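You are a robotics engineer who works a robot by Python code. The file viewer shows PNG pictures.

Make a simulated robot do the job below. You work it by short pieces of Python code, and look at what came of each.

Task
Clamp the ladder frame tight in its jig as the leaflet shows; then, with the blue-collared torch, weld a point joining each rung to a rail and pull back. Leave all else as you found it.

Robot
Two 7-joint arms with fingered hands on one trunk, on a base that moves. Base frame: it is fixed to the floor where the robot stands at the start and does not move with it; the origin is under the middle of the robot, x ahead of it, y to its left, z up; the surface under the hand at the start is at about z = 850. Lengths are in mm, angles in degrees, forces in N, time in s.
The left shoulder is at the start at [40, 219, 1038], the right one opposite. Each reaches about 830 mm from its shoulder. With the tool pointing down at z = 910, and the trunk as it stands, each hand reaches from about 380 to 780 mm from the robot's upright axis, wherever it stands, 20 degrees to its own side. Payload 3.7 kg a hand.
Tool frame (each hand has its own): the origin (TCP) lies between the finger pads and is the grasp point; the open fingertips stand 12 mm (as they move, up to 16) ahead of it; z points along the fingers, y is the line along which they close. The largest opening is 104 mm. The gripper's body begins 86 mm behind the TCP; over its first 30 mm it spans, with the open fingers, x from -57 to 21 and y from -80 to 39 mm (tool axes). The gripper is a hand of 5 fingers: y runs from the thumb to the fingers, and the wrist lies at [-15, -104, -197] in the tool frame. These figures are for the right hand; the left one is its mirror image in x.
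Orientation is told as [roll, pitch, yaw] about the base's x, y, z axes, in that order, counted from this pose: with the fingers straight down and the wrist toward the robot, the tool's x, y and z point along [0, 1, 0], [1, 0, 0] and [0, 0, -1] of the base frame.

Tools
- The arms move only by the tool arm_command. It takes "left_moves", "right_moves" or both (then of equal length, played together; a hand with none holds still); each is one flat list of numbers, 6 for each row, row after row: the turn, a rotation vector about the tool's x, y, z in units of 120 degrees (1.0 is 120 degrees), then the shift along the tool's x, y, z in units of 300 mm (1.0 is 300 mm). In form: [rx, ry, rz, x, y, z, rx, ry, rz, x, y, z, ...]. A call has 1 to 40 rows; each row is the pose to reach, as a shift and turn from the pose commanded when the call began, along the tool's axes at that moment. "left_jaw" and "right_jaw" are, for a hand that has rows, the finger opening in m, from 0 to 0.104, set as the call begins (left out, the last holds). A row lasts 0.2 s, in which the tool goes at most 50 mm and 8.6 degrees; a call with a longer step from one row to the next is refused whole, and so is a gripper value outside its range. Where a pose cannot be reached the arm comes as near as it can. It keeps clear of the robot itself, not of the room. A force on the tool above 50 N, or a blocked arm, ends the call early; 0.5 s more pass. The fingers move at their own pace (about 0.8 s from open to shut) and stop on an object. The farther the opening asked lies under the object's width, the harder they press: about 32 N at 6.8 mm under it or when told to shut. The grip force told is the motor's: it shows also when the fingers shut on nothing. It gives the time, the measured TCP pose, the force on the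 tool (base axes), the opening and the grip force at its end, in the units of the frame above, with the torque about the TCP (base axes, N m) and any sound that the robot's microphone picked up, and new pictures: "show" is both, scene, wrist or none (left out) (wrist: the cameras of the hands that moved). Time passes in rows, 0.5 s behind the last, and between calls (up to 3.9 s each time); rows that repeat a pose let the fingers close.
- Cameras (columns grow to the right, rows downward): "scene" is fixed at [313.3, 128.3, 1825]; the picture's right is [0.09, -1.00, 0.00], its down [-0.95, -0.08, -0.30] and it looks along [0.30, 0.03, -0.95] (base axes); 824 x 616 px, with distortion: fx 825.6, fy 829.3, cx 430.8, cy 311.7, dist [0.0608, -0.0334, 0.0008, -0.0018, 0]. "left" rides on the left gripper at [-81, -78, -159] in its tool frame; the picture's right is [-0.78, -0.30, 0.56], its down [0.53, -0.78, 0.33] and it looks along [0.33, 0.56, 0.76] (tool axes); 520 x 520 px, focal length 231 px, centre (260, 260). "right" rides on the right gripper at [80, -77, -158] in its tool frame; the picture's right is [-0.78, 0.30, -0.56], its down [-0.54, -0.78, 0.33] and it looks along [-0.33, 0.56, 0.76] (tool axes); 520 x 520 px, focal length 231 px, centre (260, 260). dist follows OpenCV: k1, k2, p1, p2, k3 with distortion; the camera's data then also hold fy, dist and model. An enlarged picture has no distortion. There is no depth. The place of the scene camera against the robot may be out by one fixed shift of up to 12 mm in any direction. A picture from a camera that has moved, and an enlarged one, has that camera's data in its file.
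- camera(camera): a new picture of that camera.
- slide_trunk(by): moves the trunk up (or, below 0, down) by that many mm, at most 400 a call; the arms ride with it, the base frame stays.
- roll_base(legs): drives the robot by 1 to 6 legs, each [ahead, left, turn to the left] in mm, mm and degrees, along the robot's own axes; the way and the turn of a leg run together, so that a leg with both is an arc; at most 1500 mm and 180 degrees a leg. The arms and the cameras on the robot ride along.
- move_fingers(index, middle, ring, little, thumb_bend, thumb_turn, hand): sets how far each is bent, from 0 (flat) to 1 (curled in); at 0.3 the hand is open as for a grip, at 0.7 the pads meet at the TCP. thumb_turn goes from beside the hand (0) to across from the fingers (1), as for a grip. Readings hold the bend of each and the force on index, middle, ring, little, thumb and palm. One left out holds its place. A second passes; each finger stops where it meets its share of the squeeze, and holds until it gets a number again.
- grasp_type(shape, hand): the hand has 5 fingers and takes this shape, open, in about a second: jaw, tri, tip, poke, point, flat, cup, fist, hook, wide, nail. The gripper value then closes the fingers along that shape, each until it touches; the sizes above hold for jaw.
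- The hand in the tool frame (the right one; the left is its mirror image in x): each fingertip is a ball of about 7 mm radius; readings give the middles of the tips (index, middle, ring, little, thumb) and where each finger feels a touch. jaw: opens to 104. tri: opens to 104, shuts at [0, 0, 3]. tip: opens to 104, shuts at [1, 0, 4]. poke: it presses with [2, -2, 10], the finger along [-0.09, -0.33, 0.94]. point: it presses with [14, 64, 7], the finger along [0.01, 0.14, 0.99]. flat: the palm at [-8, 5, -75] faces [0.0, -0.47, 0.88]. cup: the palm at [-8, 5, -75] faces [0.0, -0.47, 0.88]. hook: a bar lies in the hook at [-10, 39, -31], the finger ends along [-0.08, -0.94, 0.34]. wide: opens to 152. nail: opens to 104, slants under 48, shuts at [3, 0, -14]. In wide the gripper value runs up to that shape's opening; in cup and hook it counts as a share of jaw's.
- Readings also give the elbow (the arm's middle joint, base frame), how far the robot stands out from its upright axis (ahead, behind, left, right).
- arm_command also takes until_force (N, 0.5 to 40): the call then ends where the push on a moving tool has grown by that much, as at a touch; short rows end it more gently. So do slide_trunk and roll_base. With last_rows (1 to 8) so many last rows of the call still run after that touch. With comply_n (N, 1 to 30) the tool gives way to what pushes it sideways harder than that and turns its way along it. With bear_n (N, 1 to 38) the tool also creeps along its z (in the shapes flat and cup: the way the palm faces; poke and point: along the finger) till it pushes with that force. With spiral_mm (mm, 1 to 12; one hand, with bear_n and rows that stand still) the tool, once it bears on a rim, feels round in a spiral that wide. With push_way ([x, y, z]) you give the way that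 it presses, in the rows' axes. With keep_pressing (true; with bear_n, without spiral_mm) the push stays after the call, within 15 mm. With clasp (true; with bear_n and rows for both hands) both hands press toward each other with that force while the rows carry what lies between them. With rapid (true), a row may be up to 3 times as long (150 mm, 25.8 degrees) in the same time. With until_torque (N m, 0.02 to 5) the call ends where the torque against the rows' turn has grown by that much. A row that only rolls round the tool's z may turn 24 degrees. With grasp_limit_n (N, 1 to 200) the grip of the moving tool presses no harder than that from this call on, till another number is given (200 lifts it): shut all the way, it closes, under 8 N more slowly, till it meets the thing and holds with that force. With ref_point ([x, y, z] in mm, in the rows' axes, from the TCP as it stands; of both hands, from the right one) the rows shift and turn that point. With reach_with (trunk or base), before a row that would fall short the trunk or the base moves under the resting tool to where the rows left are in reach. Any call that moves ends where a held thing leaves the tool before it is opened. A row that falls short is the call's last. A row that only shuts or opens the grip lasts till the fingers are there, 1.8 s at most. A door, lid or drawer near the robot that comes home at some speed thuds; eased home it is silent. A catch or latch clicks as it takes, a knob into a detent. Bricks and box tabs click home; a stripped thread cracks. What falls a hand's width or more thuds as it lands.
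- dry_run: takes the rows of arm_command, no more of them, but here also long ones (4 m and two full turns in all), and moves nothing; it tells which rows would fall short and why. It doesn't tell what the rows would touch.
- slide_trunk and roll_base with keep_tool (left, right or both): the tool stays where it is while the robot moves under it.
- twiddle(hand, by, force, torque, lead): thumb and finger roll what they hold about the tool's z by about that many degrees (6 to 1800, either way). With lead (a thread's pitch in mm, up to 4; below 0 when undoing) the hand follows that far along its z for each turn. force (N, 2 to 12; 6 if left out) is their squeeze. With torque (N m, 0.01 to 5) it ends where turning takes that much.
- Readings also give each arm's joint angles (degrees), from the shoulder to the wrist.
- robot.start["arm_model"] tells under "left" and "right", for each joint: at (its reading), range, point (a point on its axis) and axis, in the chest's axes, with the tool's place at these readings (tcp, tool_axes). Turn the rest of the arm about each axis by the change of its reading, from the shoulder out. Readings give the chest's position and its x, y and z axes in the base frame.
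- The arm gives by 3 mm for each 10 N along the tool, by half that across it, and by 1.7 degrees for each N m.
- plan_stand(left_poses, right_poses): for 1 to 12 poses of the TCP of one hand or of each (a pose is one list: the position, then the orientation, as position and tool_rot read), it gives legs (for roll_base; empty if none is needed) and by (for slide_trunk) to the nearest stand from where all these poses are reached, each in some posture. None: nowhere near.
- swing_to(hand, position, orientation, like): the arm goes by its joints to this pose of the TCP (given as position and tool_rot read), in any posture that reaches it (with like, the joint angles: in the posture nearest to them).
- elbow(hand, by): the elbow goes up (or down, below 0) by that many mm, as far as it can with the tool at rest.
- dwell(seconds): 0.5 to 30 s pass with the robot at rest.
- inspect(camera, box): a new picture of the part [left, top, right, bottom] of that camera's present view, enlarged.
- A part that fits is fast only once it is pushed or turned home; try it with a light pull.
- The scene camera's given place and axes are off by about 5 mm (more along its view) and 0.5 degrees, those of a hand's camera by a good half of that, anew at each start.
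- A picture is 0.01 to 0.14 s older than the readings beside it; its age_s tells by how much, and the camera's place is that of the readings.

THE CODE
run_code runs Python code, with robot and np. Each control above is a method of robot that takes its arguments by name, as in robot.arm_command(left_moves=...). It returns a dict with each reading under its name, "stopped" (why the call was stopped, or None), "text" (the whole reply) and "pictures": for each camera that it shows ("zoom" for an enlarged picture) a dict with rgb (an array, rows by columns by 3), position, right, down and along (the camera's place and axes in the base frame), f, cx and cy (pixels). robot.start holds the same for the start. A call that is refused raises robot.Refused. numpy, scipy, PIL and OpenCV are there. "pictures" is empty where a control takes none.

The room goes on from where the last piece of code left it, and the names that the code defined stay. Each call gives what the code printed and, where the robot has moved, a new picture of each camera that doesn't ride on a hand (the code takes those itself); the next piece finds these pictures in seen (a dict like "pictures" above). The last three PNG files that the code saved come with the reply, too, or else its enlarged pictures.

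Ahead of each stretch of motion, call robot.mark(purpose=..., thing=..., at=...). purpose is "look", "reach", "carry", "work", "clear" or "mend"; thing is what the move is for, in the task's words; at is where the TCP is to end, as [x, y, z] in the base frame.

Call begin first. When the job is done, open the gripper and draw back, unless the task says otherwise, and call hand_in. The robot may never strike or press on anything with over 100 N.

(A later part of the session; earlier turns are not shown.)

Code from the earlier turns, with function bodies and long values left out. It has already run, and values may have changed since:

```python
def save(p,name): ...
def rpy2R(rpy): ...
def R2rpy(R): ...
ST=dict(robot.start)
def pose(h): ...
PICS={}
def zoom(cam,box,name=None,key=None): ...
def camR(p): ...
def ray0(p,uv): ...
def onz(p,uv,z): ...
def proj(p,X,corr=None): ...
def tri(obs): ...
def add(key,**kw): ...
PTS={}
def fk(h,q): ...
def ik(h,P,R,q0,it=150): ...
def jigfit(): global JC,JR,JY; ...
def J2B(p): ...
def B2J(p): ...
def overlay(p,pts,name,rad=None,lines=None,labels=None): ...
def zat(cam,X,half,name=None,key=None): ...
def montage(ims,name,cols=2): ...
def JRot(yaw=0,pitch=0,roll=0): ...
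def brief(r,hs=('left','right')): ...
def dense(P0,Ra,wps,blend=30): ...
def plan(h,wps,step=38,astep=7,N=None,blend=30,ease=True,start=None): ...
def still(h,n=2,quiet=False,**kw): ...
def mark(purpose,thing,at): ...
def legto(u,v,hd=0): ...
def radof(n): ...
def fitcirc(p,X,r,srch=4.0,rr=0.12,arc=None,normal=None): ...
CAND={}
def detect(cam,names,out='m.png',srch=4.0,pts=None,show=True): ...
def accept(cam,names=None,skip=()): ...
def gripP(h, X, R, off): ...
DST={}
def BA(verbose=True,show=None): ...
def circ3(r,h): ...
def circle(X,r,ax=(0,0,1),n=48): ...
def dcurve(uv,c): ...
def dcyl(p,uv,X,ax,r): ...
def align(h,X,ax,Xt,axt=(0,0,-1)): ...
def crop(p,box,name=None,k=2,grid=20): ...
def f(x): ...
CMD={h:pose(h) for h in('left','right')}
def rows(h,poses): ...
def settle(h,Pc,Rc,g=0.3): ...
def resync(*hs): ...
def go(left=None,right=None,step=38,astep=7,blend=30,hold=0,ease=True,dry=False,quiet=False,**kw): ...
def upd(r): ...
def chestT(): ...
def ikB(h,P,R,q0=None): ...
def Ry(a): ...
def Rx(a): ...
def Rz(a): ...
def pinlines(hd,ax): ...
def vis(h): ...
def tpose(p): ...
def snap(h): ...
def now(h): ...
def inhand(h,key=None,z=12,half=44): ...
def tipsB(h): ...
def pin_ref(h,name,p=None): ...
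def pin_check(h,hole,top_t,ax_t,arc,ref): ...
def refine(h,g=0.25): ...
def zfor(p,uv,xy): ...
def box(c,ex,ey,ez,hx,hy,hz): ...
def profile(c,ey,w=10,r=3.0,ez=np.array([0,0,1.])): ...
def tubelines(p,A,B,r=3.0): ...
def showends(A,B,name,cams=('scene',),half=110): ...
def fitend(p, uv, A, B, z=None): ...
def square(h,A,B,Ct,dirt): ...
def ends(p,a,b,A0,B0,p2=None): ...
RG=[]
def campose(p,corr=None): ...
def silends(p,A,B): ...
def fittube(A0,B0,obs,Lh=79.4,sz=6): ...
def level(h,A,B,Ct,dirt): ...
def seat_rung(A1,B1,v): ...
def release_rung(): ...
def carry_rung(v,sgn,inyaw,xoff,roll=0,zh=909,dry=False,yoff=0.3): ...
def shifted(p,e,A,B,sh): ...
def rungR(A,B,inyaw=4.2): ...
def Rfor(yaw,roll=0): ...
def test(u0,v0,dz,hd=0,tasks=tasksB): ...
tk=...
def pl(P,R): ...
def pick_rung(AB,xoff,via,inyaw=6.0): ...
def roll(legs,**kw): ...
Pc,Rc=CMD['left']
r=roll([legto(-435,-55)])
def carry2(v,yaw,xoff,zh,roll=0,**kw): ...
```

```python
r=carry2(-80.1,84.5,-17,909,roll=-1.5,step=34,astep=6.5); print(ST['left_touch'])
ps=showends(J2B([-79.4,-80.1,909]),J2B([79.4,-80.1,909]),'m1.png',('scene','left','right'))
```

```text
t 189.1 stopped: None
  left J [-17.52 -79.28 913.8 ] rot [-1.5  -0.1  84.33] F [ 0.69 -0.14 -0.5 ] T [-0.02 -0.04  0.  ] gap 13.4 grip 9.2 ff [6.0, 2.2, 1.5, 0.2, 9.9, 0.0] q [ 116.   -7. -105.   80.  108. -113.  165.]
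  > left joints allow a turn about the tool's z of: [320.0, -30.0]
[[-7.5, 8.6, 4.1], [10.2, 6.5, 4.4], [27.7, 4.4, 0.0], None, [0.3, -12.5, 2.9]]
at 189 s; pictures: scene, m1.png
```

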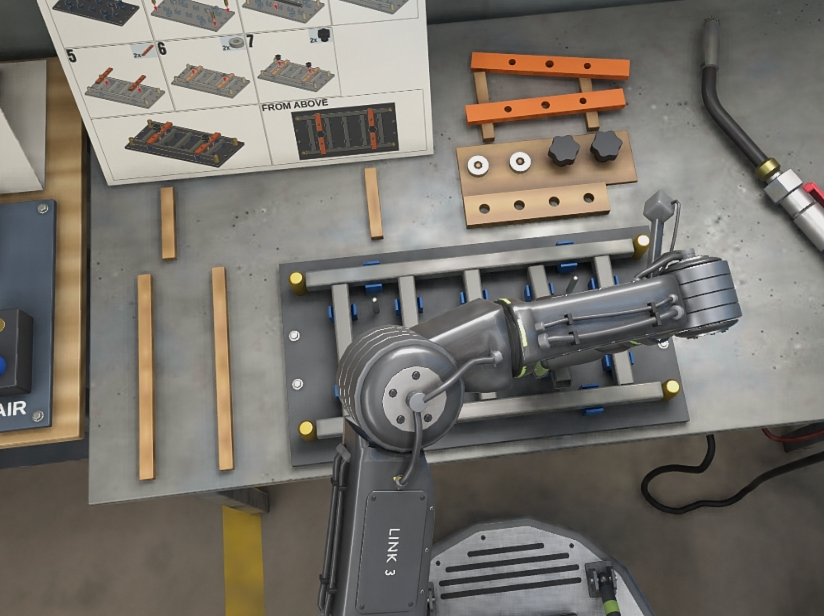

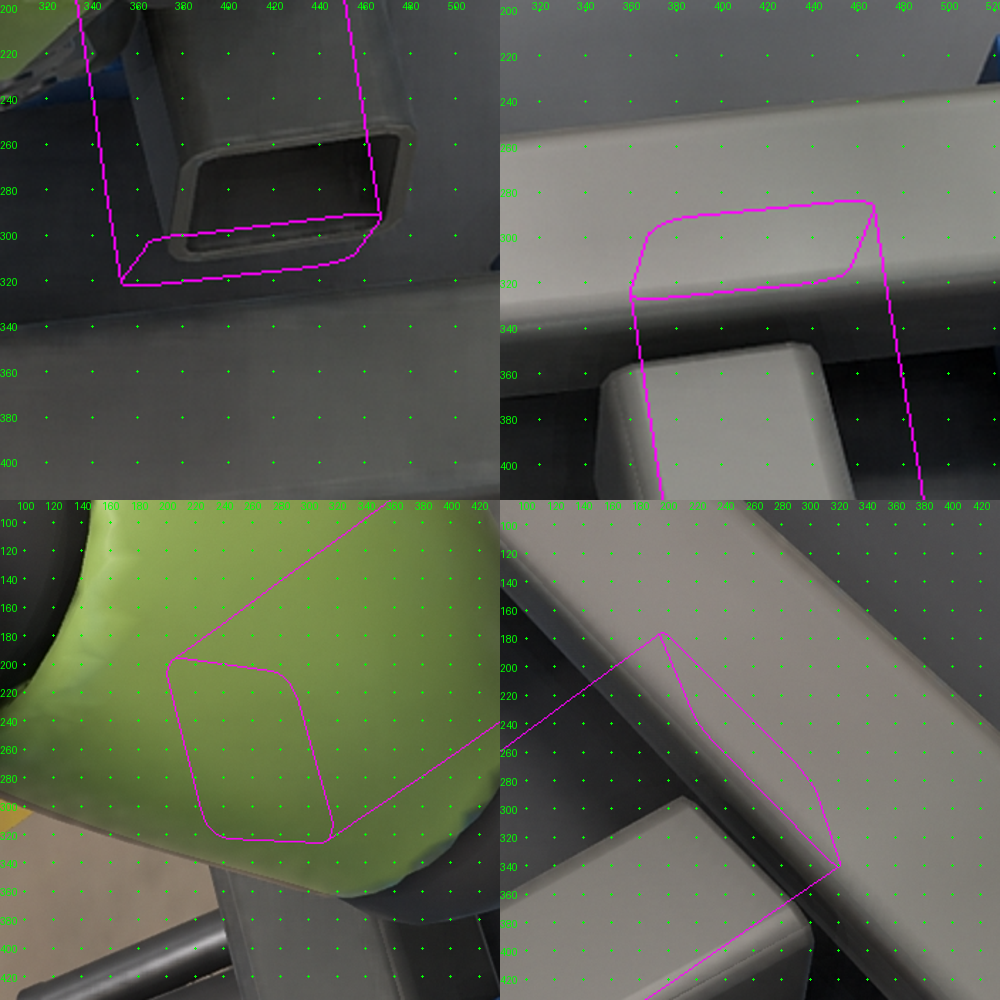

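```python
A0,B0=J2B([-77,-80.1,923]),J2B([76,-80.1,886])
A1,B1=fittube(A0,B0,[(ps[0],0,(374,307)),(ps[0],0,(481,253)),(ps[1],1,(442,351)),(ps[3],1,(209,290))],sz=1.5)
ps=showends(A1,B1,'m1.png',('scene','left')); print(ST['left_force'],ST['left_ft_torque'])
P,Rt=now('left'); d=(B1-A1)/np.linalg.norm(B1-A1); q=A1+d*((P-A1)@d); print('axis near TCP',Rt.T@(q-P),Rt.T@d)
```

```text
fit [-78.15 -80.64 926.99] [ 73.74 -78.71 880.71] [-1.  -0.   1.1 -0.1  0.4  0.9  0.4 -1.2 -0.4 -0.5]
[0.7, 0.0, -0.5] [-0.01, -0.04, 0.0]
axis near TCP [ 0.63 -1.12  2.26] [-0.94  0.11  0.32]
at 189 s; pictures: m1.png
```

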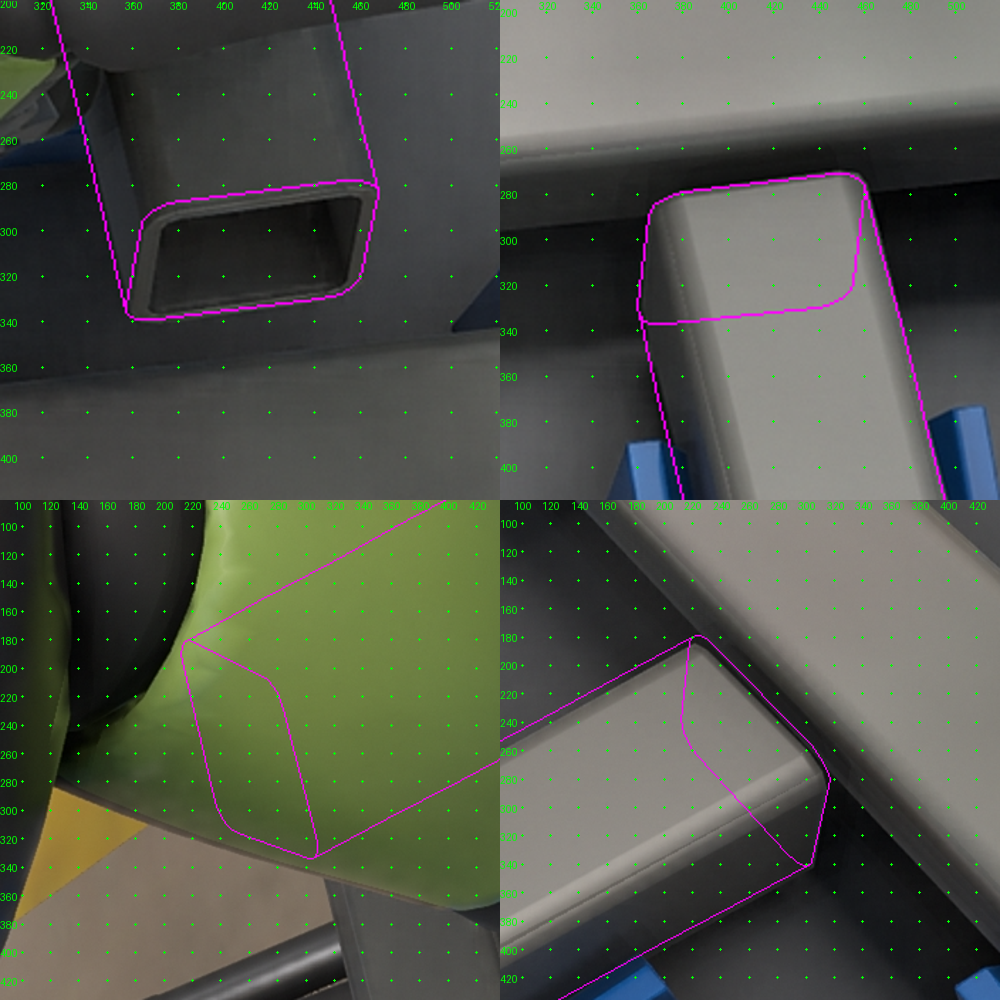

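```python
Pc,Rc=CMD['left']; T=Pc+JR@[1.5,0,0]
r=go(left=[(T-[0,0,5],Rc,1),(T-[0,0,22],Rc)],step=3,ease=False,until_force=7)
print(ST['left_touch'],B2J(now('left')[0]))
ps=showends(J2B([-79.4,-80.1,890]),J2B([79.4,-80.1,883.2]),'m1.png',('scene','left'))
```

```text
t 191.4 stopped: stopped in row 8 (left hand): the force on the tool changed by as much as was asked; the commanded pose now lies on the row's line, as far along as the tool got
  left J [-15.92 -78.49 894.8 ] rot [-1.4  -0.1  84.23] F [-1.    2.05  0.8 ] T [ 0.05  0.05 -0.05] gap 13.4 grip 2.6 ff [2.3, 0.8, 2.6, 0.1, 3.0, 0.1] q [ 113.   -7. -104.   81.  105. -114.  166.]
  > left joints allow a turn about the tool's z of: [320.0, -30.0]
  > stopped in row 8 (left hand): the force on the tool changed by as much as was asked; the commanded pose now lies on the row's line, as far along as the tool got
[[-6.1, 8.6, 5.2], [8.9, 6.8, 3.9], [30.1, 6.8, 4.5], None, [1.2, -11.6, 3.2]] [-16.7  -78.95 894.33]
at 191 s; pictures: scene, m1.png
```

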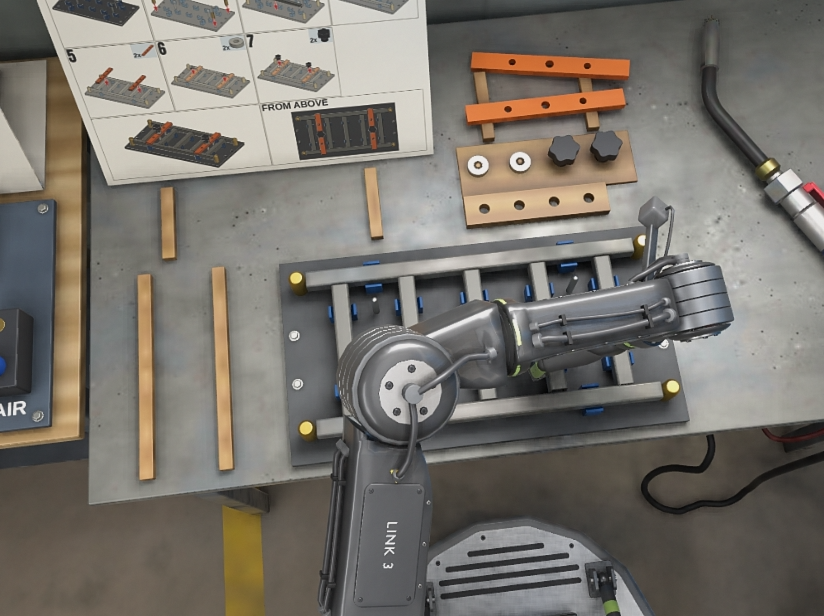

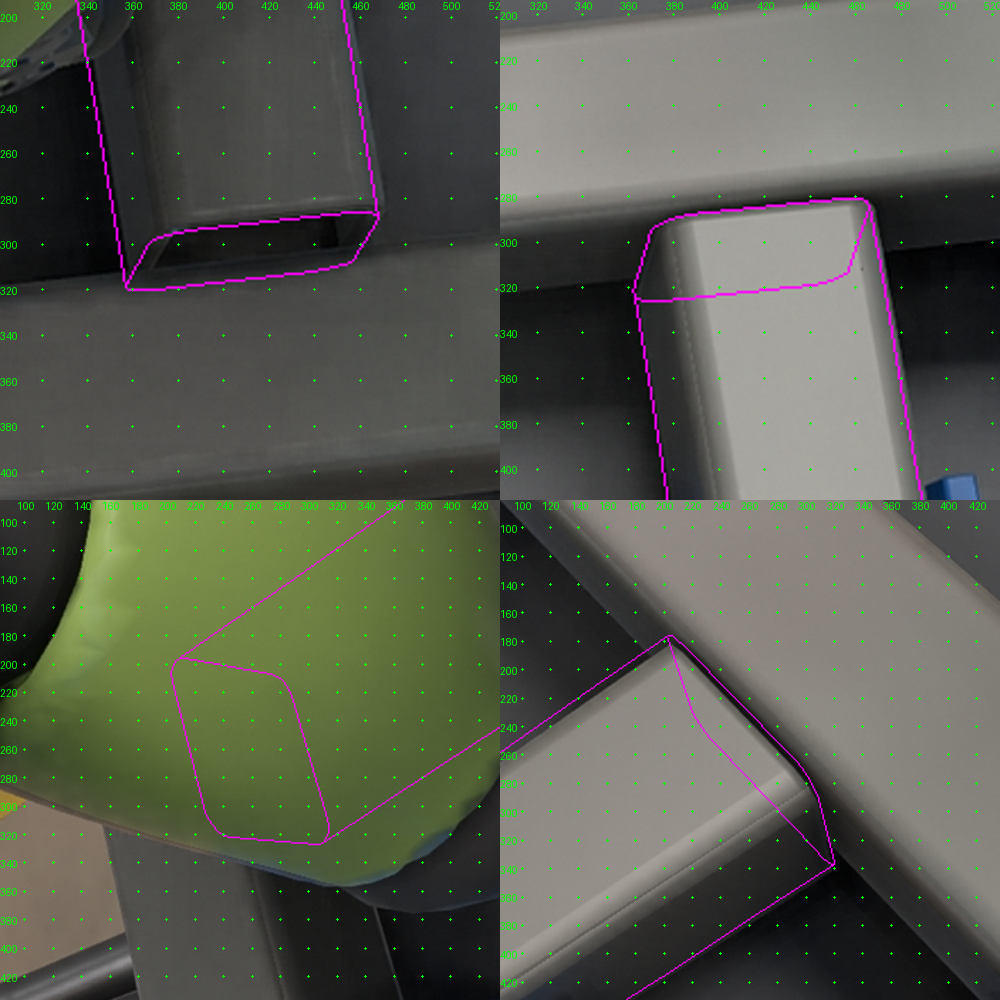

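```python
Pc,Rc=CMD['left']
mark('clear','rung',J2B([60,20,985]))
r=still('left',1,left_jaw=0.030); refine('left'); Pc,Rc=CMD['left']
go(left=[(Pc+[0,0,75],Rc,28),(J2B([90,-30,985]),JRot(10))],step=32)
p=zoom('scene',[470,220,700,440]); L=[]
for v in(-160.4,-80.1,0): L+=tubelines(p,J2B([-79.4,v,883.2]),J2B([79.4,v,883.2]))
overlay(p,[],'m1.png',lines=L)
save(snap('left'),'m2.png')
```

```text
t 192.7 stopped: None
  left J [-15.72 -78.02 894.7 ] rot [-1.6   0.1  84.53] F [ 0.19 -0.55  0.2 ] T [-0.   -0.02 -0.02] gap 30.5 grip 0.0 ff [0.1, 0.1, 0.0, 0.1, 0.1, 0.0] q [ 113.   -7. -104.   81.  105. -114.  166.]
  > left joints allow a turn about the tool's z of: [320.0, -30.0]
t 196.2 stopped: None
  left J [ 89.27 -29.16 984.6 ] rot [ 0.1   0.1  10.13] F [ 0.43  0.11 -0.3 ] T [ 0.01  0.01 -0.05] gap 30.8 grip 0.0 ff [0.0, 0.0, 0.0, 0.0, 0.0, 0.0] q [ 122.   18. -102.   92.   84.  -82.   84.]
  > left joints allow a turn about the tool's z of: [140.0, -90.0]
at 196 s; pictures: scene, m1.png, m2.png
```

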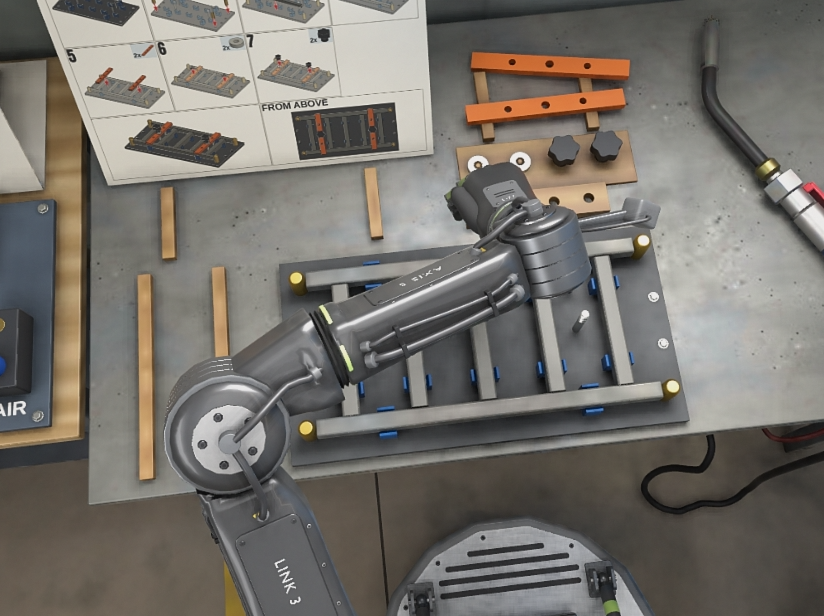

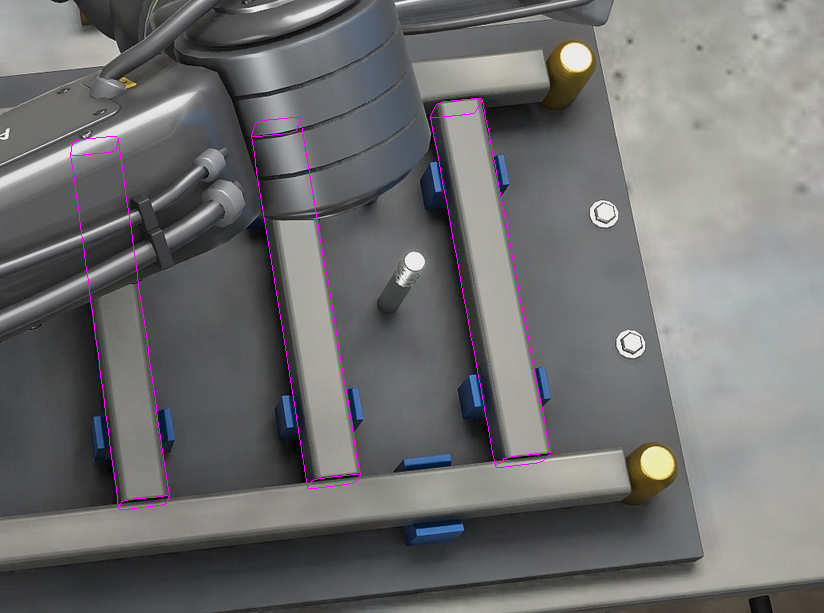

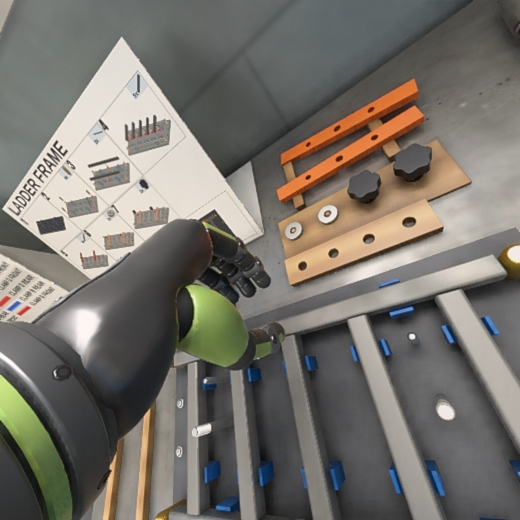

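```python
b=detect('left',['w1','w2','bn1','bn2','bn3','bf1','bf2','bf3','pRR','studR','studL'],None); a=detect('scene',['bf1','bf2','bf3'],None); montage(b+a,'m1.png',7)
p=zoom('scene',[455,40,645,140],'m2.png','S3bar')
p=zoom('left',[270,130,450,310],'m3.png','L3')
tk=[('left','barN',(304,-129,870),-5),('left','barF',(366,-144,868),-18),('left','barFup',(366,-144,940),-18),('left','barR',(0,-120,902),-95),('left','barL',(0,120,902),-95),('left','barLup',(0,120,960),-95),('left','w1',(232,-30,865),-40),('left','k2',(231,-194,885),-40),('left','knobR',(0,-120,950),-50),('left','knobL',(0,120,950),-70)]
for a_ in[(-395,-65,0,-20),(-410,-70,0,-22),(-400,-90,0,-18)]: test(*a_,tk)
```

```text
-395 -65 0 -20 lbarN:41 lbarF:31 lbarFup:23 lbarR:25 lbarL:21 lbarLup:24 lw1:51 lk2:48 lknobR:14 lknobL:15
-410 -70 0 -22 lbarN:42 lbarF:27 lbarFup:16 lbarR:25 lbarL:23 lbarLup:27 lw1:52 lk2:48 lknobR:15 lknobL:17
-400 -90 0 -18 lbarN:42 lbarF:28 lbarFup:18 lbarR:25 lbarL:25 lbarLup:28 lw1:52 lk2:49 lknobR:14 lknobL:18
at 196 s; pictures: m1.png, m2.png, m3.png
```

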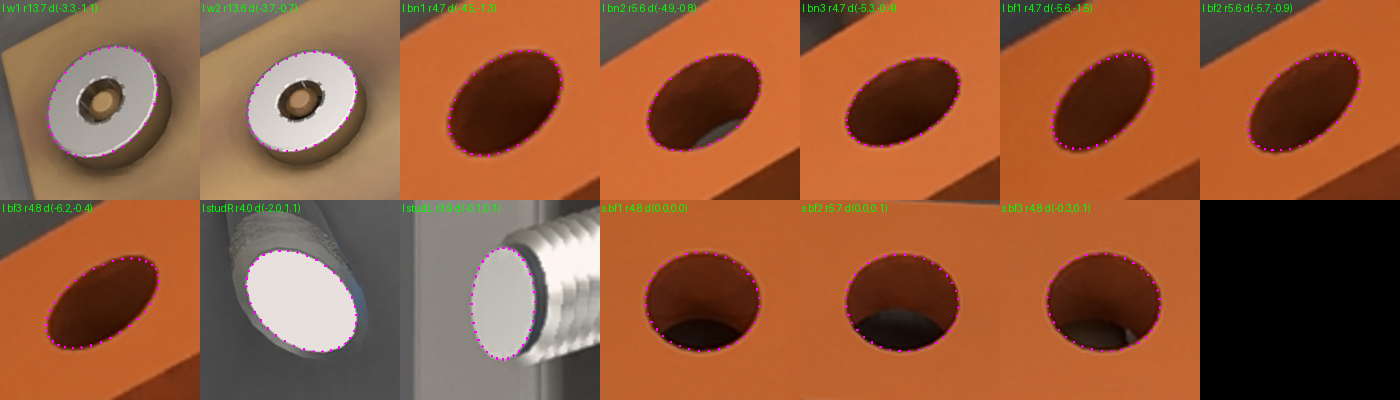

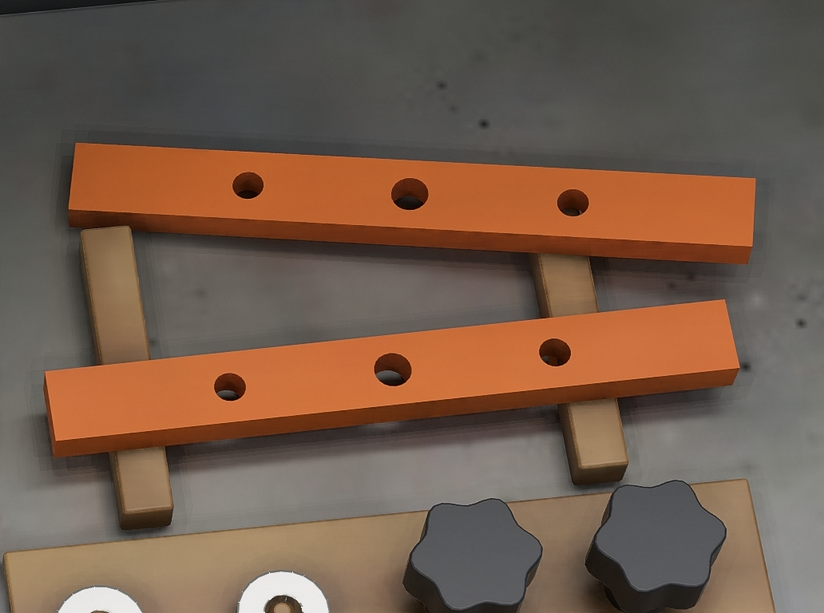

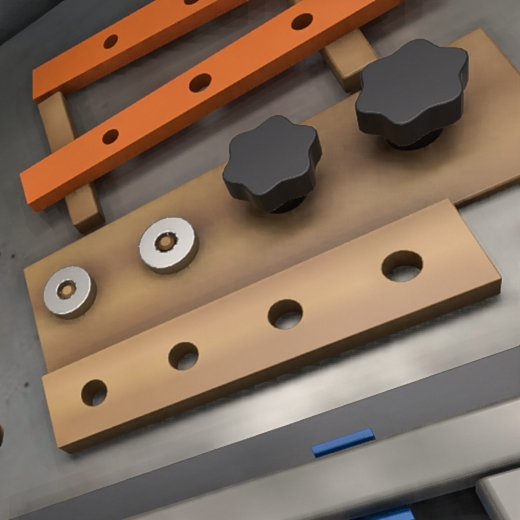

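```python
accept('left');accept('scene'); BA(show=['w1','w2','bn1','bn2','bn3','bf1','bf2','bf3','studL','studR','guideL','guideR'])
p=PICS['S3bar']; z=PTS['bn2'][2]
for uv in[(44,371),(724,299),(53,441),(739,368)]: print(B2J(onz(p,uv,z)))
print(zfor(p,(55,457),onz(p,(53,441),z)),zfor(p,(733,385),onz(p,(739,368),z)))
mark('reach','clamp bar',J2B([304,-129,870]))
r=roll([legto(-400,-72,-20)])
```

```text
jig [579.38  86.16   0.  ] 11.831937885881311 res 0.8866544373183416
bf1 [969.37  69.88 864.01] J [378.37 -95.9  864.01] [0.89 0.63 1.11]
bf2 [968.5   19.96 868.03] J [ 367.27 -144.57  868.03] [0.9  0.62 1.12]
bf3 [967.44 -29.93 872.2 ] J [ 356.01 -193.19  872.2 ] [0.92 0.63 1.12]
bn1 [893.03  71.41 871.61] J [303.96 -78.75 871.61] [0.65 0.55 0.91]
bn2 [903.82  22.51 871.62] J [ 304.49 -128.81  871.62] [0.66 0.55 0.91]
bn3 [914.58 -26.37 871.64] J [ 305.   -178.87  871.64] [0.68 0.57 0.92]
guideL [603.65 213.88 907.15] J [ 49.94 120.04 907.15] [0.8  0.67 1.18]
guideR [653.1  -21.08 907.16] J [  50.16 -120.07  907.16] [0.74 0.56 1.17]
studL [554.64 203.77 925.21] J [ -0.1  120.18 925.21] [0.5  0.5  0.78]
studR [603.83 -31.27 925.18] J [  -0.15 -119.94  925.18] [0.46 0.4  0.76]
w1 [812.73 104.32 863.26] J [232.11 -30.07 863.26] [0.56 0.5  0.88]
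w2 [823.13  50.04 863.24] J [231.16 -85.33 863.24] [0.56 0.49 0.88]
{'scene': array([-1.62,  5.51, -8.24,  0.01,  0.48, -0.4 ]), 'left': array([ 0.05, -3.11,  2.02, -0.31, -0.17, -0.23]), 'right': array([ 0.33,  1.76, -9.98, -0.27, -0.28,  0.12])} cost 62.948326257959344
('right', 670.1, 67.2, 1078.0) dJ [-0.03  0.95  1.37] [-0.03  0.01  0.04]
('right', 620.5, -10.7, 979.1) dJ [-0.04  0.58 -0.66] [ 0.03 -0.01  0.  ]
('right', 604.3, -26.2, 1027.9) dJ [ 0.   -0.09  0.08] [-0. -0. -0.]
('right', 479.7, -243.3, 1062.4) dJ [ 0.07 -0.1   0.1 ] [ 0.01 -0.   -0.  ]
('left', 662.7, 6.0, 1079.1) dJ [0.17 0.39 0.43] [ 0.01 -0.01 -0.05]
('left', 504.5, -1.4, 1071.0) dJ [0.02 0.6  0.01] [ 0.03 -0.01 -0.02]
('right', 547.2, -231.5, 1182.7) dJ [-0.44 -0.05  0.22] [ 0.01  0.01 -0.  ]
('left', 630.6, -29.0, 1142.9) dJ [ 0.88 -0.41  1.14] [-0.03 -0.16  0.26]
rms 0.456492113704404 []
[315.44 -23.52 871.62]
[ 317.64 -233.68  871.62]
[291.37 -23.16 871.62]
[ 293.48 -233.81  871.62]
[291.13 -24.23 862.43] [ 293.27 -234.15  862.18]
t 198.1 stopped: None
  left J [ 103.36 -221.66  984.5 ] rot [ 0.1   0.1  -9.63] F [0.75 0.15 0.8 ] T [ 0.    0.01 -0.03] gap 30.8 grip 0.1 ff [0.1, 0.0, 0.0, 0.0, 0.1, 0.0] q [ 122.   18. -102.   92.   84.  -82.   84.]
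  right J [ -93.85 -558.79 1009.3 ] rot [ 15.2   -0.2  -19.93] F [ 0.63  0.07 -0.8 ] T [-0.02  0.01  0.01] gap 43.0 grip 0.0 ff [0.0, 0.1, 0.0, 0.0, 0.0, 0.0] q [ 123.   79.  -94.  104.  -82.   76. -147.]
base [-401.85  -72.81    0.  ] -20.031937885881312 [584.0, 414.0, 360.0, 592.0]
at 198 s; pictures: scene
```

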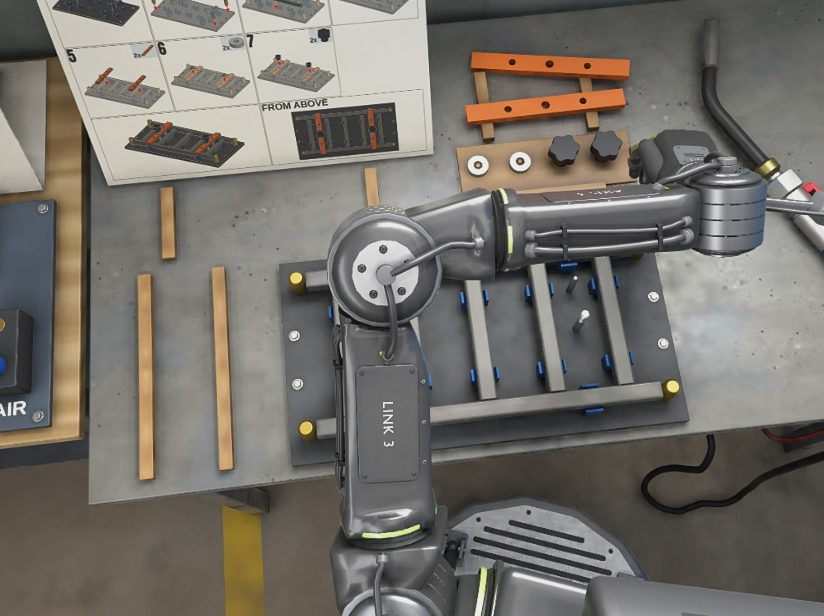

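```python
def barR(h1,h3,inyaw=5.0):
    x=(h1-h3)/np.linalg.norm(h1-h3); y=np.cross([0,0,-1.],x); y/=np.linalg.norm(y); z=np.cross(x,y)
    return np.array([x,y,z]).T@Rz(inyaw)
Rg=barR(PTS['bn1'],PTS['bn3']); print(R2rpy(Rg)-[0,0,JY])
Tg=gripP('left',PTS['bn2'],Rg,[3,0.3,-2.6])
mark('reach','clamp bar',Tg)
go(left=[(Tg+[0,0,85],Rg,35),(Tg+[0,0,24],Rg)],left_jaw=0.039,step=34); refine('left')
detect('left',['w2','bn1','bn2','bn3','bf2','bf3'],'m1.png')
p=inhand('left',z=25,half=80); overlay(p,tipsB('left'),'m2.png',7)
```

```text
[-0.02 -0.   -4.41]
t 200.6 stopped: None
  left J [ 303.65 -130.8   892.3 ] rot [ 0.1  -0.1  -4.13] F [ 0.74 -0.36  0.3 ] T [ 0.02 -0.01  0.  ] gap 38.4 grip 0.1 ff [0.0, 0.0, 0.0, 0.0, 0.0, 0.0] q [ 106.   23. -109.   63.   77.  -65.   60.]
  > left joints allow a turn about the tool's z of: [70.0, -50.0]
at 201 s; pictures: scene, m1.png, m2.png
```

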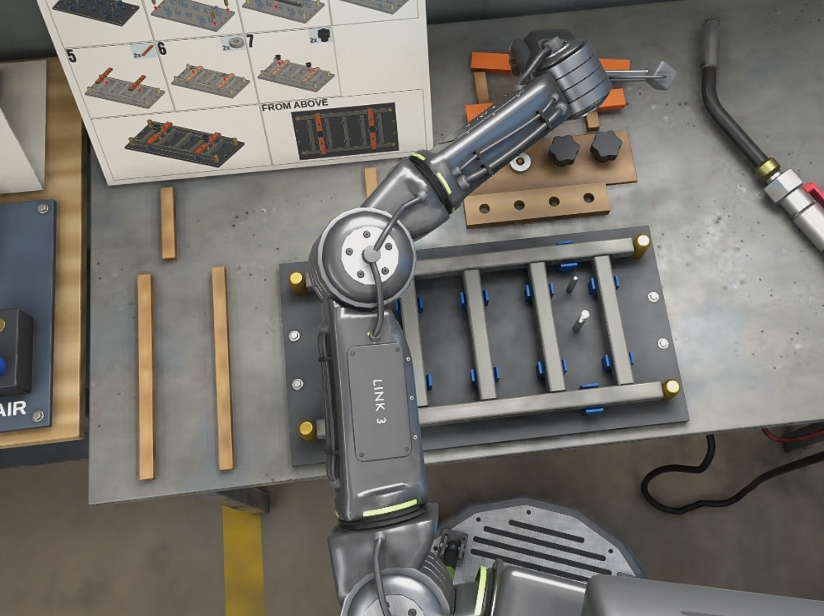

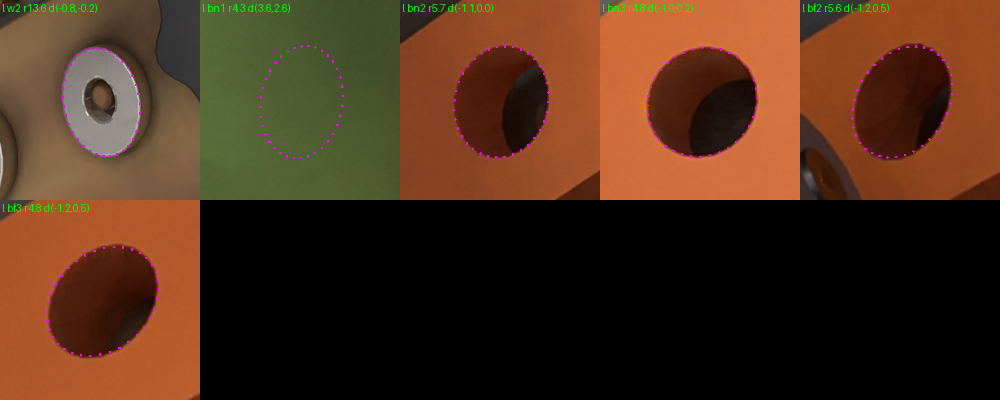

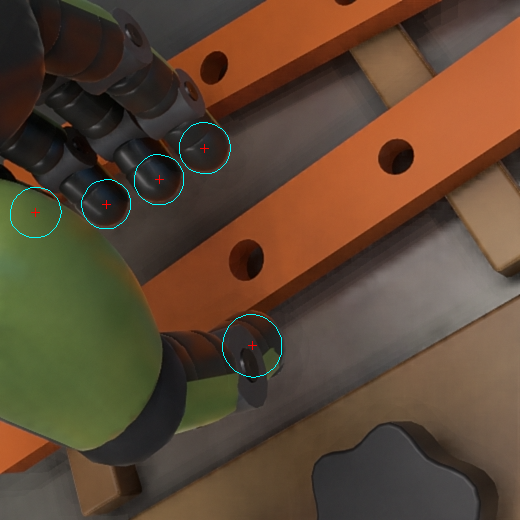

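```python
accept('left',skip=['bn1']); BA(show=['bn2','bf2'])
def vis(h):
    p=snap(h); k=(h,)+tuple(float(v) for v in np.round(p['position'],1)); P,Rt=tpose(p)
    return P+camR(p)@DST[k][:3] if k in DST else P
print(B2J(vis('left')),B2J(CMD['left'][0]))
CMD['left']=((vis('left')+CMD['left'][0])/2,CMD['left'][1])
Tg=gripP('left',PTS['bn2'],Rg,[3,0.3,-2.6])
go(left=[(Tg,Rg)],step=10,quiet=True); refine('left')
r=still('left',2,left_jaw=0.015,grasp_limit_n=24); print(ST['left_touch'],B2J(now('left')[0]),B2J(Tg))
detect('left',['bn2','bn3','bf2','bf3'],'m1.png',srch=6)
```

```text
jig [579.33  86.11   0.  ] 11.828412653644333 res 0.8262799441121729
bf2 [967.95  19.99 868.34] J [ 366.81 -144.38  868.34] [0.72 0.58 0.97]
bn2 [903.64  22.48 871.53] J [ 304.37 -128.76  871.53] [0.59 0.51 0.88]
{'scene': array([-1.41,  4.91, -8.05, -0.03,  0.47, -0.4 ]), 'left': array([ 0.01, -3.31,  2.  , -0.33, -0.16, -0.21]), 'right': array([ 0.32,  1.79, -9.9 , -0.29, -0.29,  0.11])} cost 64.22559586277475
('right', 620.5, -10.7, 979.1) dJ [-0.06  0.6  -0.66] [ 0.02 -0.01  0.01]
('right', 604.3, -26.2, 1027.9) dJ [-0.04 -0.09  0.07] [-0.  0. -0.]
('right', 479.7, -243.3, 1062.4) dJ [ 0.15 -0.1   0.12] [ 0.01 -0.   -0.01]
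('left', 662.7, 6.0, 1079.1) dJ [0.02 0.46 0.31] [ 0.01 -0.01 -0.05]
('left', 504.5, -1.4, 1071.0) dJ [ 0.07  0.66 -0.07] [ 0.03 -0.01 -0.01]
('right', 547.2, -231.5, 1182.7) dJ [-0.4  -0.05  0.2 ] [ 0.01  0.   -0.  ]
('left', 630.6, -29.0, 1142.9) dJ [ 0.76 -0.35  1.  ] [-0.04 -0.16  0.27]
('left', 836.4, -70.7, 1051.1) dJ [ 0.44 -0.2   0.48] [ 0.01 -0.   -0.03]
rms 0.4486472004731376 []
[ 303.72 -130.79  892.88] [ 303.77 -131.22  892.7 ]
t 204.3 stopped: None
  left J [ 304.56 -130.62  869.6 ] rot [ 0.   -0.1  -4.13] F [-0.25  0.26 -0.1 ] T [-0.02  0.05 -0.02] gap 19.3 grip 20.5 ff [10.5, 4.8, 2.9, 0.0, 18.4, 0.0] q [ 104.   24. -109.   63.   75.  -64.   62.]
  > left joints allow a turn about the tool's z of: [70.0, -50.0]
[[-6.2, 13.9, 4.6], [11.1, 12.1, 2.3], [27.0, 10.8, 0.1], None, [0.1, -10.6, 1.4]] [ 303.9  -131.32  868.32] [ 303.84 -131.73  868.93]
at 204 s; pictures: scene, m1.png
```

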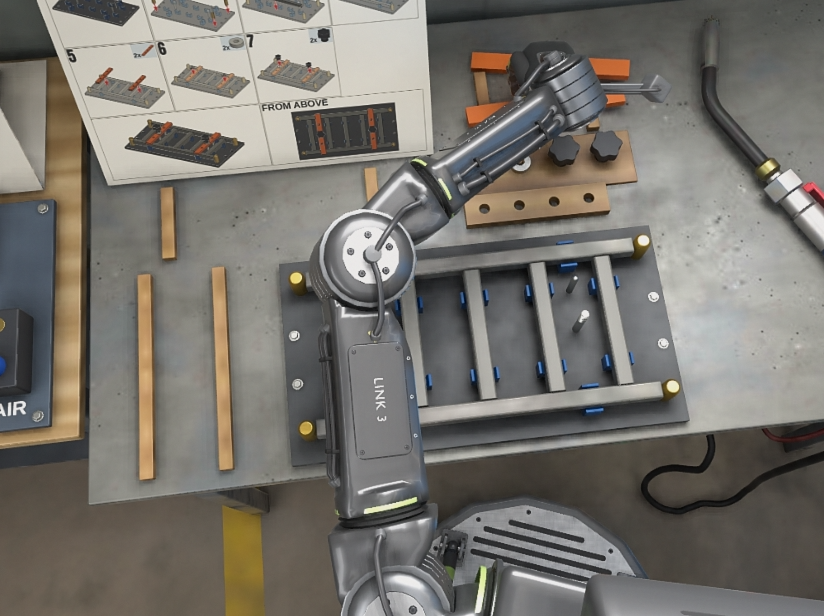

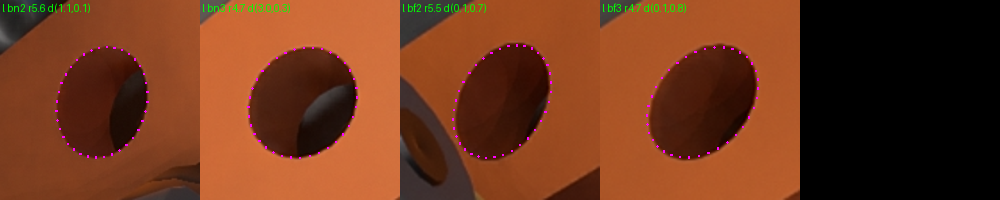

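```python
def bar_meas(stud,z,guess_yaw=0,show=True):
    # holes of the held bar (centre and index side) and the stud, all in one hand-camera stand
    S=PTS[stud]; pts={'bn2':np.r_[S[:2],z],'bn3':np.r_[(S-JR[:,0]*50)[:2],z]}
    a=detect('left',['bn2','bn3'],None,srch=7,pts=pts); H={n:(PICS[k],uv) for n,(k,uv) in CAND['left'].items()}
    pts['bn1']=np.r_[(S+JR[:,0]*50)[:2],z]
    b=detect('scene',['bn1','bn2','bn3'],None,srch=7,pts=pts); Hs={n:(PICS[k],uv) for n,(k,uv) in CAND['scene'].items()}
    montage(a+b,'m1.png',5)
    for n in H: print('hand',n,B2J(onz(*H[n],z)))
    for n in Hs: print('scene',n,B2J(onz(*Hs[n],z)))
    for n in H:
        if n in Hs: X,e=tri([H[n],Hs[n]]); print('tri',n,B2J(X),e)
    return H,Hs
Pc,Rc=CMD['left']; R=JRot(-90-6); T=gripP('left',np.r_[PTS['studL'][:2],941.5],R,[3,1.0,-2.6])
mark('carry','clamp bar',T-[0,0,38])
r=go(left=[(Pc+[0,0,92],Rc,35),(T+[0,0,22],R,11),(T,R)],step=32,astep=7); print(ST['left_touch'])
H,Hs=bar_meas('studL',941.5)
p=inhand('left',z=10,half=100); save(p,'m2.png')
```

```text
t 209.3 stopped: None
  left J [ -2.53 121.28 941.4 ] rot [ -0.3   -0.1  -95.83] F [-0.1   0.02 -4.2 ] T [-0.    0.03 -0.02] gap 18.4 grip 17.4 ff [8.4, 3.8, 2.5, 0.0, 15.0, 0.1] q [113.  92. -90. 119. 127. -84. -43.]
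  > left joints allow a turn about the tool's z of: [150.0, -70.0]
[[-6.8, 13.3, 3.6], [11.3, 12.0, 3.9], [27.3, 10.3, -0.1], None, [1.3, -12.3, 3.1]]
hand bn2 [  1.47 119.74 941.5 ]
hand bn3 [-48.57 121.06 941.5 ]
scene bn1 [ 42.95 123.41 941.5 ]
scene bn2 [  0.91 120.68 941.5 ]
scene bn3 [-48.89 121.64 941.5 ]
tri bn2 [  0.5  120.67 943.28] [0.1, 0.1]
tri bn3 [-48.91 121.59 942.43] [0.19, 0.19]
at 209 s; pictures: scene, m1.png, m2.png
```

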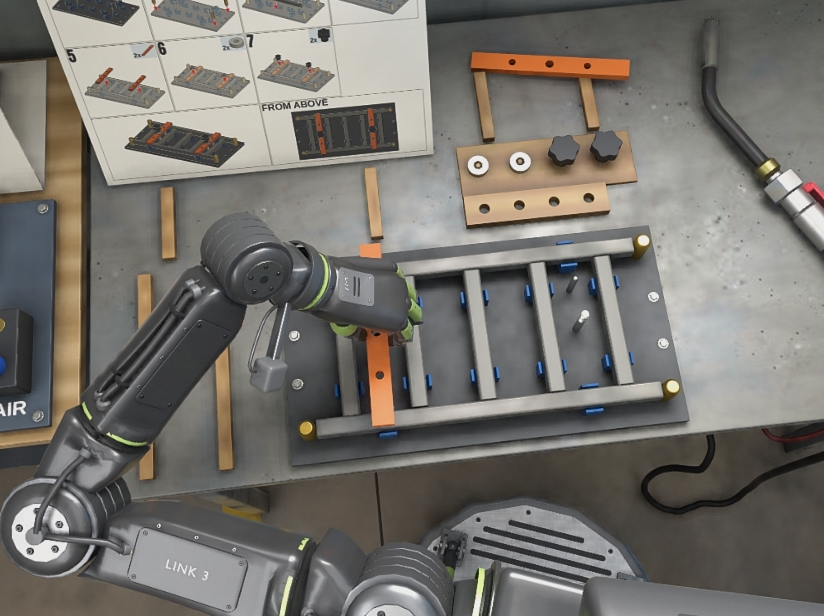

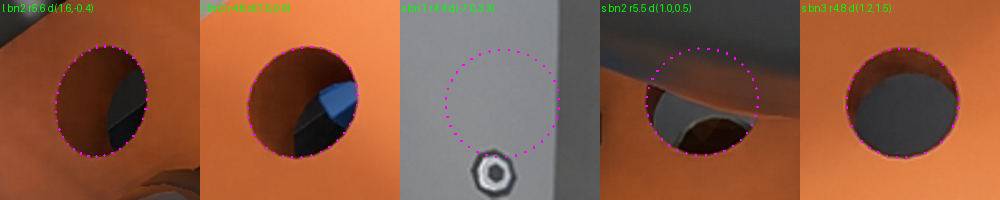

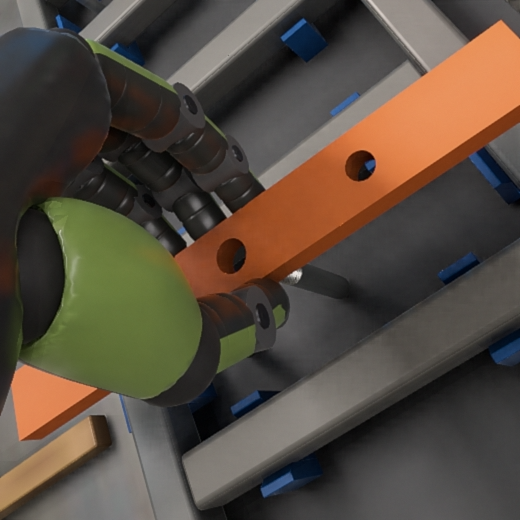

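```python
def seat_bar(c,f,stud):
    Pc,Rc=CMD['left']; d=c-f; th=np.degrees(np.arctan2(d[0]*JR[1,0]-d[1]*JR[0,0],d[:2]@JR[:2,0])); Q=Rz(th)
    Ct=np.r_[PTS[stud][:2],c[2]-2]; T=Ct+Q@(Pc-c); print('turn',th,'shift',JR.T@(Ct-c))
    r=go(left=[(T,Q@Rc,0.5),(T-[0,0,Ct[2]-903.2+3.5],Q@Rc)],step=3.6,astep=1,ease=False,until_force=9)
    print(ST['left_touch'],B2J(now('left')[0]))
seat_bar(J2B([0.6,120.65,943]),J2B([-49.0,121.6,943]),'studL')
p=inhand('left',z=10,half=100); save(p,'m2.png')
```

```text
turn 1.0972648401333738 shift [-0.69 -0.5  -2.  ]
t 212.7 stopped: stopped in row 13 (left hand): the force on the tool changed by as much as was asked; the commanded pose now lies on the row's line, as far along as the tool got
  left J [ -3.36 120.23 902.  ] rot [  0.2   -0.1  -95.03] F [-1.14 -0.58 -1.4 ] T [ 0.01  0.02 -0.04] gap 19.4 grip 18.1 ff [9.6, 4.2, 2.1, 0.0, 16.5, 0.0] q [108.  94. -92. 122. 124. -78. -46.]
  > left joints allow a turn about the tool's z of: [160.0, -60.0]
  > stopped in row 13 (left hand): the force on the tool changed by as much as was asked; the commanded pose now lies on the row's line, as far along as the tool got
[[-7.2, 13.4, 3.8], [11.3, 11.9, 2.6], [26.7, 9.9, 0.0], None, [-0.2, -11.4, 2.0]] [ -3.03 120.31 900.95]
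at 213 s; pictures: scene, m2.png
```

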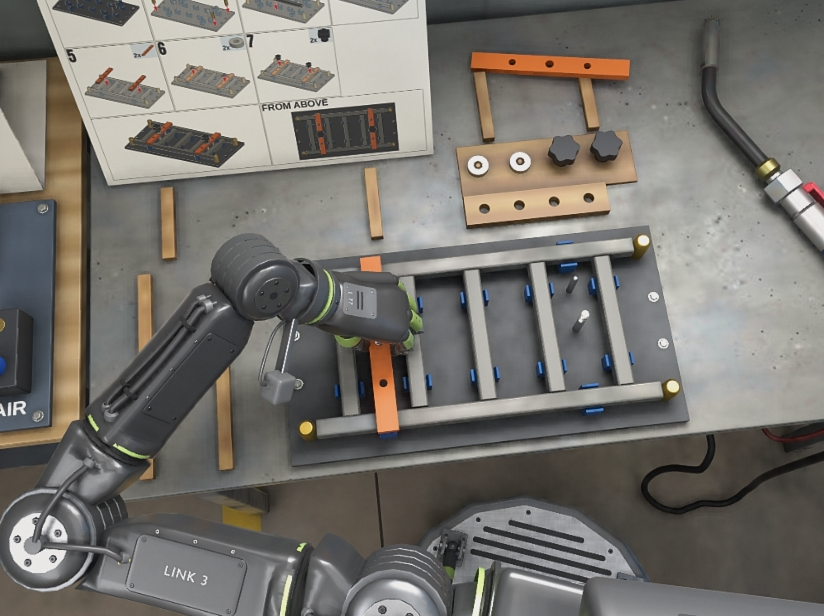

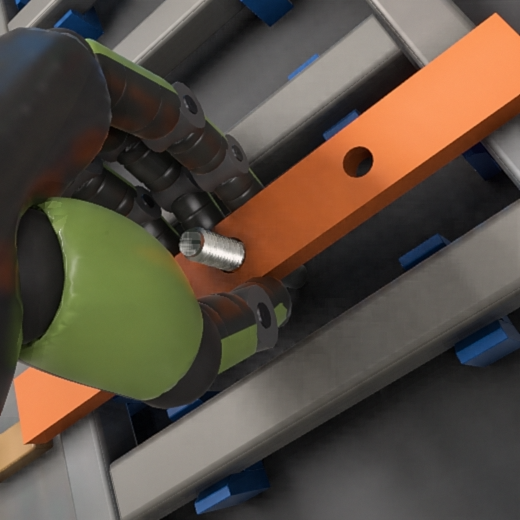

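```python
Pc,Rc=CMD['left']; mark('clear','clamp bar',Pc+[0,0,55])
still('left',1,left_jaw=0.035,quiet=True); refine('left'); Pc,Rc=CMD['left']
Rg=barR(PTS['bf1'],PTS['bf3'],6.0); print(R2rpy(Rg)-[0,0,JY])
Tg=gripP('left',PTS['bf2'],Rg,[3,0.5,-2.6])
mark('reach','clamp bar',Tg)
W=[(Pc+[0,0,65],Rc,28),(Tg-Rg[:,2]*85,Rg,35),(Tg-Rg[:,2]*22,Rg)]
go(left=W,dry=True)
go(left=W,left_jaw=0.039,step=38); refine('left')
detect('left',['bf2','bf3','w2'],'m1.png')
p=inhand('left',z=25,half=80); overlay(p,tipsB('left'),'m2.png',7)
```

```text
[ -4.82  -0.51 -19.05]
18 rows; every row is in reach
left fingertips at the last pose, as now bent (base frame): [[991.0, 11.0, 882.0], [992.0, 28.0, 881.0], [996.0, 45.0, 883.0], [999.0, 61.0, 894.0], [942.0, 23.0, 883.0]]
t 218.4 stopped: None
  left J [ 366.19 -143.22  886.3 ] rot [ -4.8   -0.2  -18.73] F [-0.21  0.96 -0.4 ] T [0.02 0.02 0.02] gap 39.8 grip 0.1 ff [0.1, 0.0, 0.1, 0.1, 0.1, 0.1] q [ 98.  14. -99.  30.  92. -56.  20.]
  > left joints allow a turn about the tool's z of: [10.0, -30.0]
at 218 s; pictures: scene, m1.png, m2.png
```

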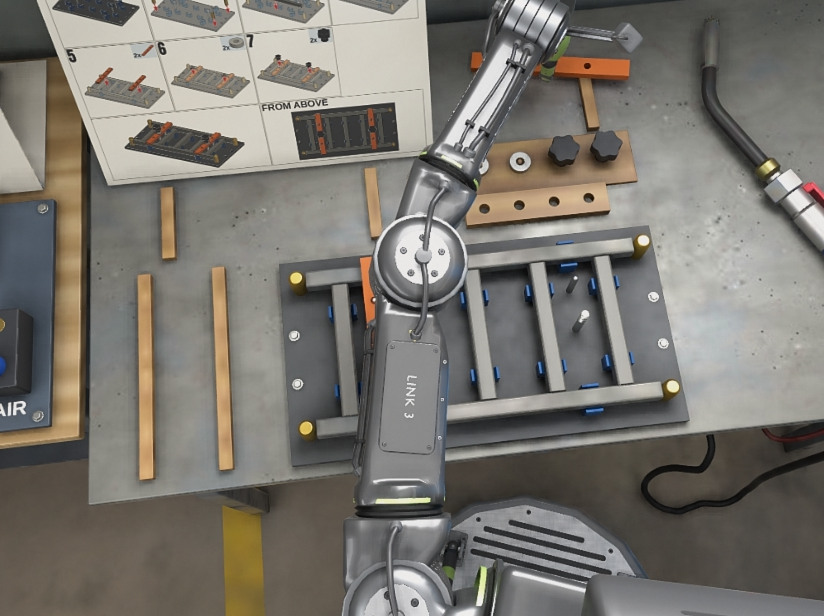

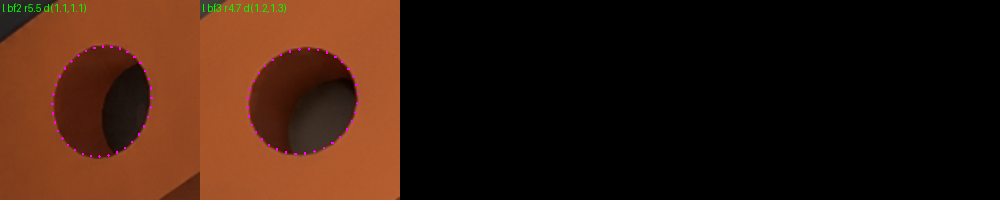

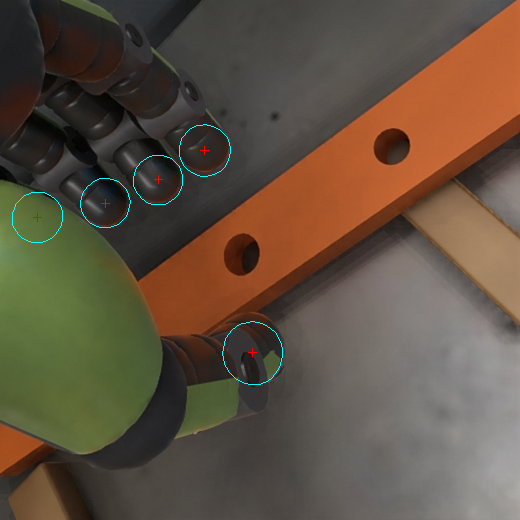

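```python
go(left=[(Tg,Rg)],step=10,quiet=True); refine('left')
r=still('left',2,left_jaw=0.015,grasp_limit_n=24); print(ST['left_touch'],B2J(now('left')[0]),B2J(Tg))
Pc,Rc=CMD['left']; R=JRot(-90-5.5); T=gripP('left',np.r_[PTS['studR'][:2],940.5],R,[3,0.7,-2.6])
mark('carry','clamp bar',T-[0,0,37])
r=go(left=[(Pc+JR@[-8,0,45],Rc,20),(Pc+JR@[-50,0,96],JRot(-28),35),(T+[0,0,24],R,12),(T,R)],step=32,astep=7); print(ST['left_touch'])
H,Hs=bar_meas('studR',940.5)
p=inhand('left',z=10,half=100); save(p,'m2.png')
```

```text
t 221.1 stopped: None
  left J [ 364.81 -145.89  864.9 ] rot [ -4.8   -0.2  -18.83] F [-0.14 -0.18 -0.6 ] T [-0.02 -0.02 -0.04] gap 20.2 grip 24.2 ff [11.4, 5.5, 2.8, 0.0, 20.1, 0.0] q [ 96.  15. -99.  31.  91. -54.  21.]
  > left joints allow a turn about the tool's z of: [20.0, -30.0]
[[-4.6, 13.9, 4.1], [10.0, 10.7, 2.1], [26.4, 8.5, -0.9], None, [-1.0, -11.2, 2.1]] [ 364.94 -145.86  864.06] [ 365.31 -147.26  866.  ]
t 225.8 stopped: None
  left J [  -2.9  -119.05  937.5 ] rot [ -0.4    0.1  -95.83] F [ 0.27 -0.16 -3.8 ] T [ 0.04  0.01 -0.03] gap 18.1 grip 12.6 ff [6.1, 3.7, 1.3, 0.1, 11.2, 0.0] q [107.  51. -89. 116. 112. -62. -10.]
  > left joints allow a turn about the tool's z of: [170.0, -200.0]
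[[-6.9, 12.6, 4.1], [11.0, 11.0, 3.5], [28.3, 9.3, 0.0], None, [0.1, -12.0, 3.4]]
hand bn2 [  -1.33 -119.56  940.5 ]
hand bn3 [ -51.3 -119.7  940.5]
scene bn1 [  55.22 -120.81  940.5 ]
scene bn2 [   0.08 -119.01  940.5 ]
scene bn3 [ -49.95 -119.13  940.5 ]
tri bn2 [  -0.3  -119.61  939.67] [0.74, 0.74]
tri bn3 [ -51.29 -118.17  943.77] [0.57, 0.57]
at 226 s; pictures: scene, m1.png, m2.png
```

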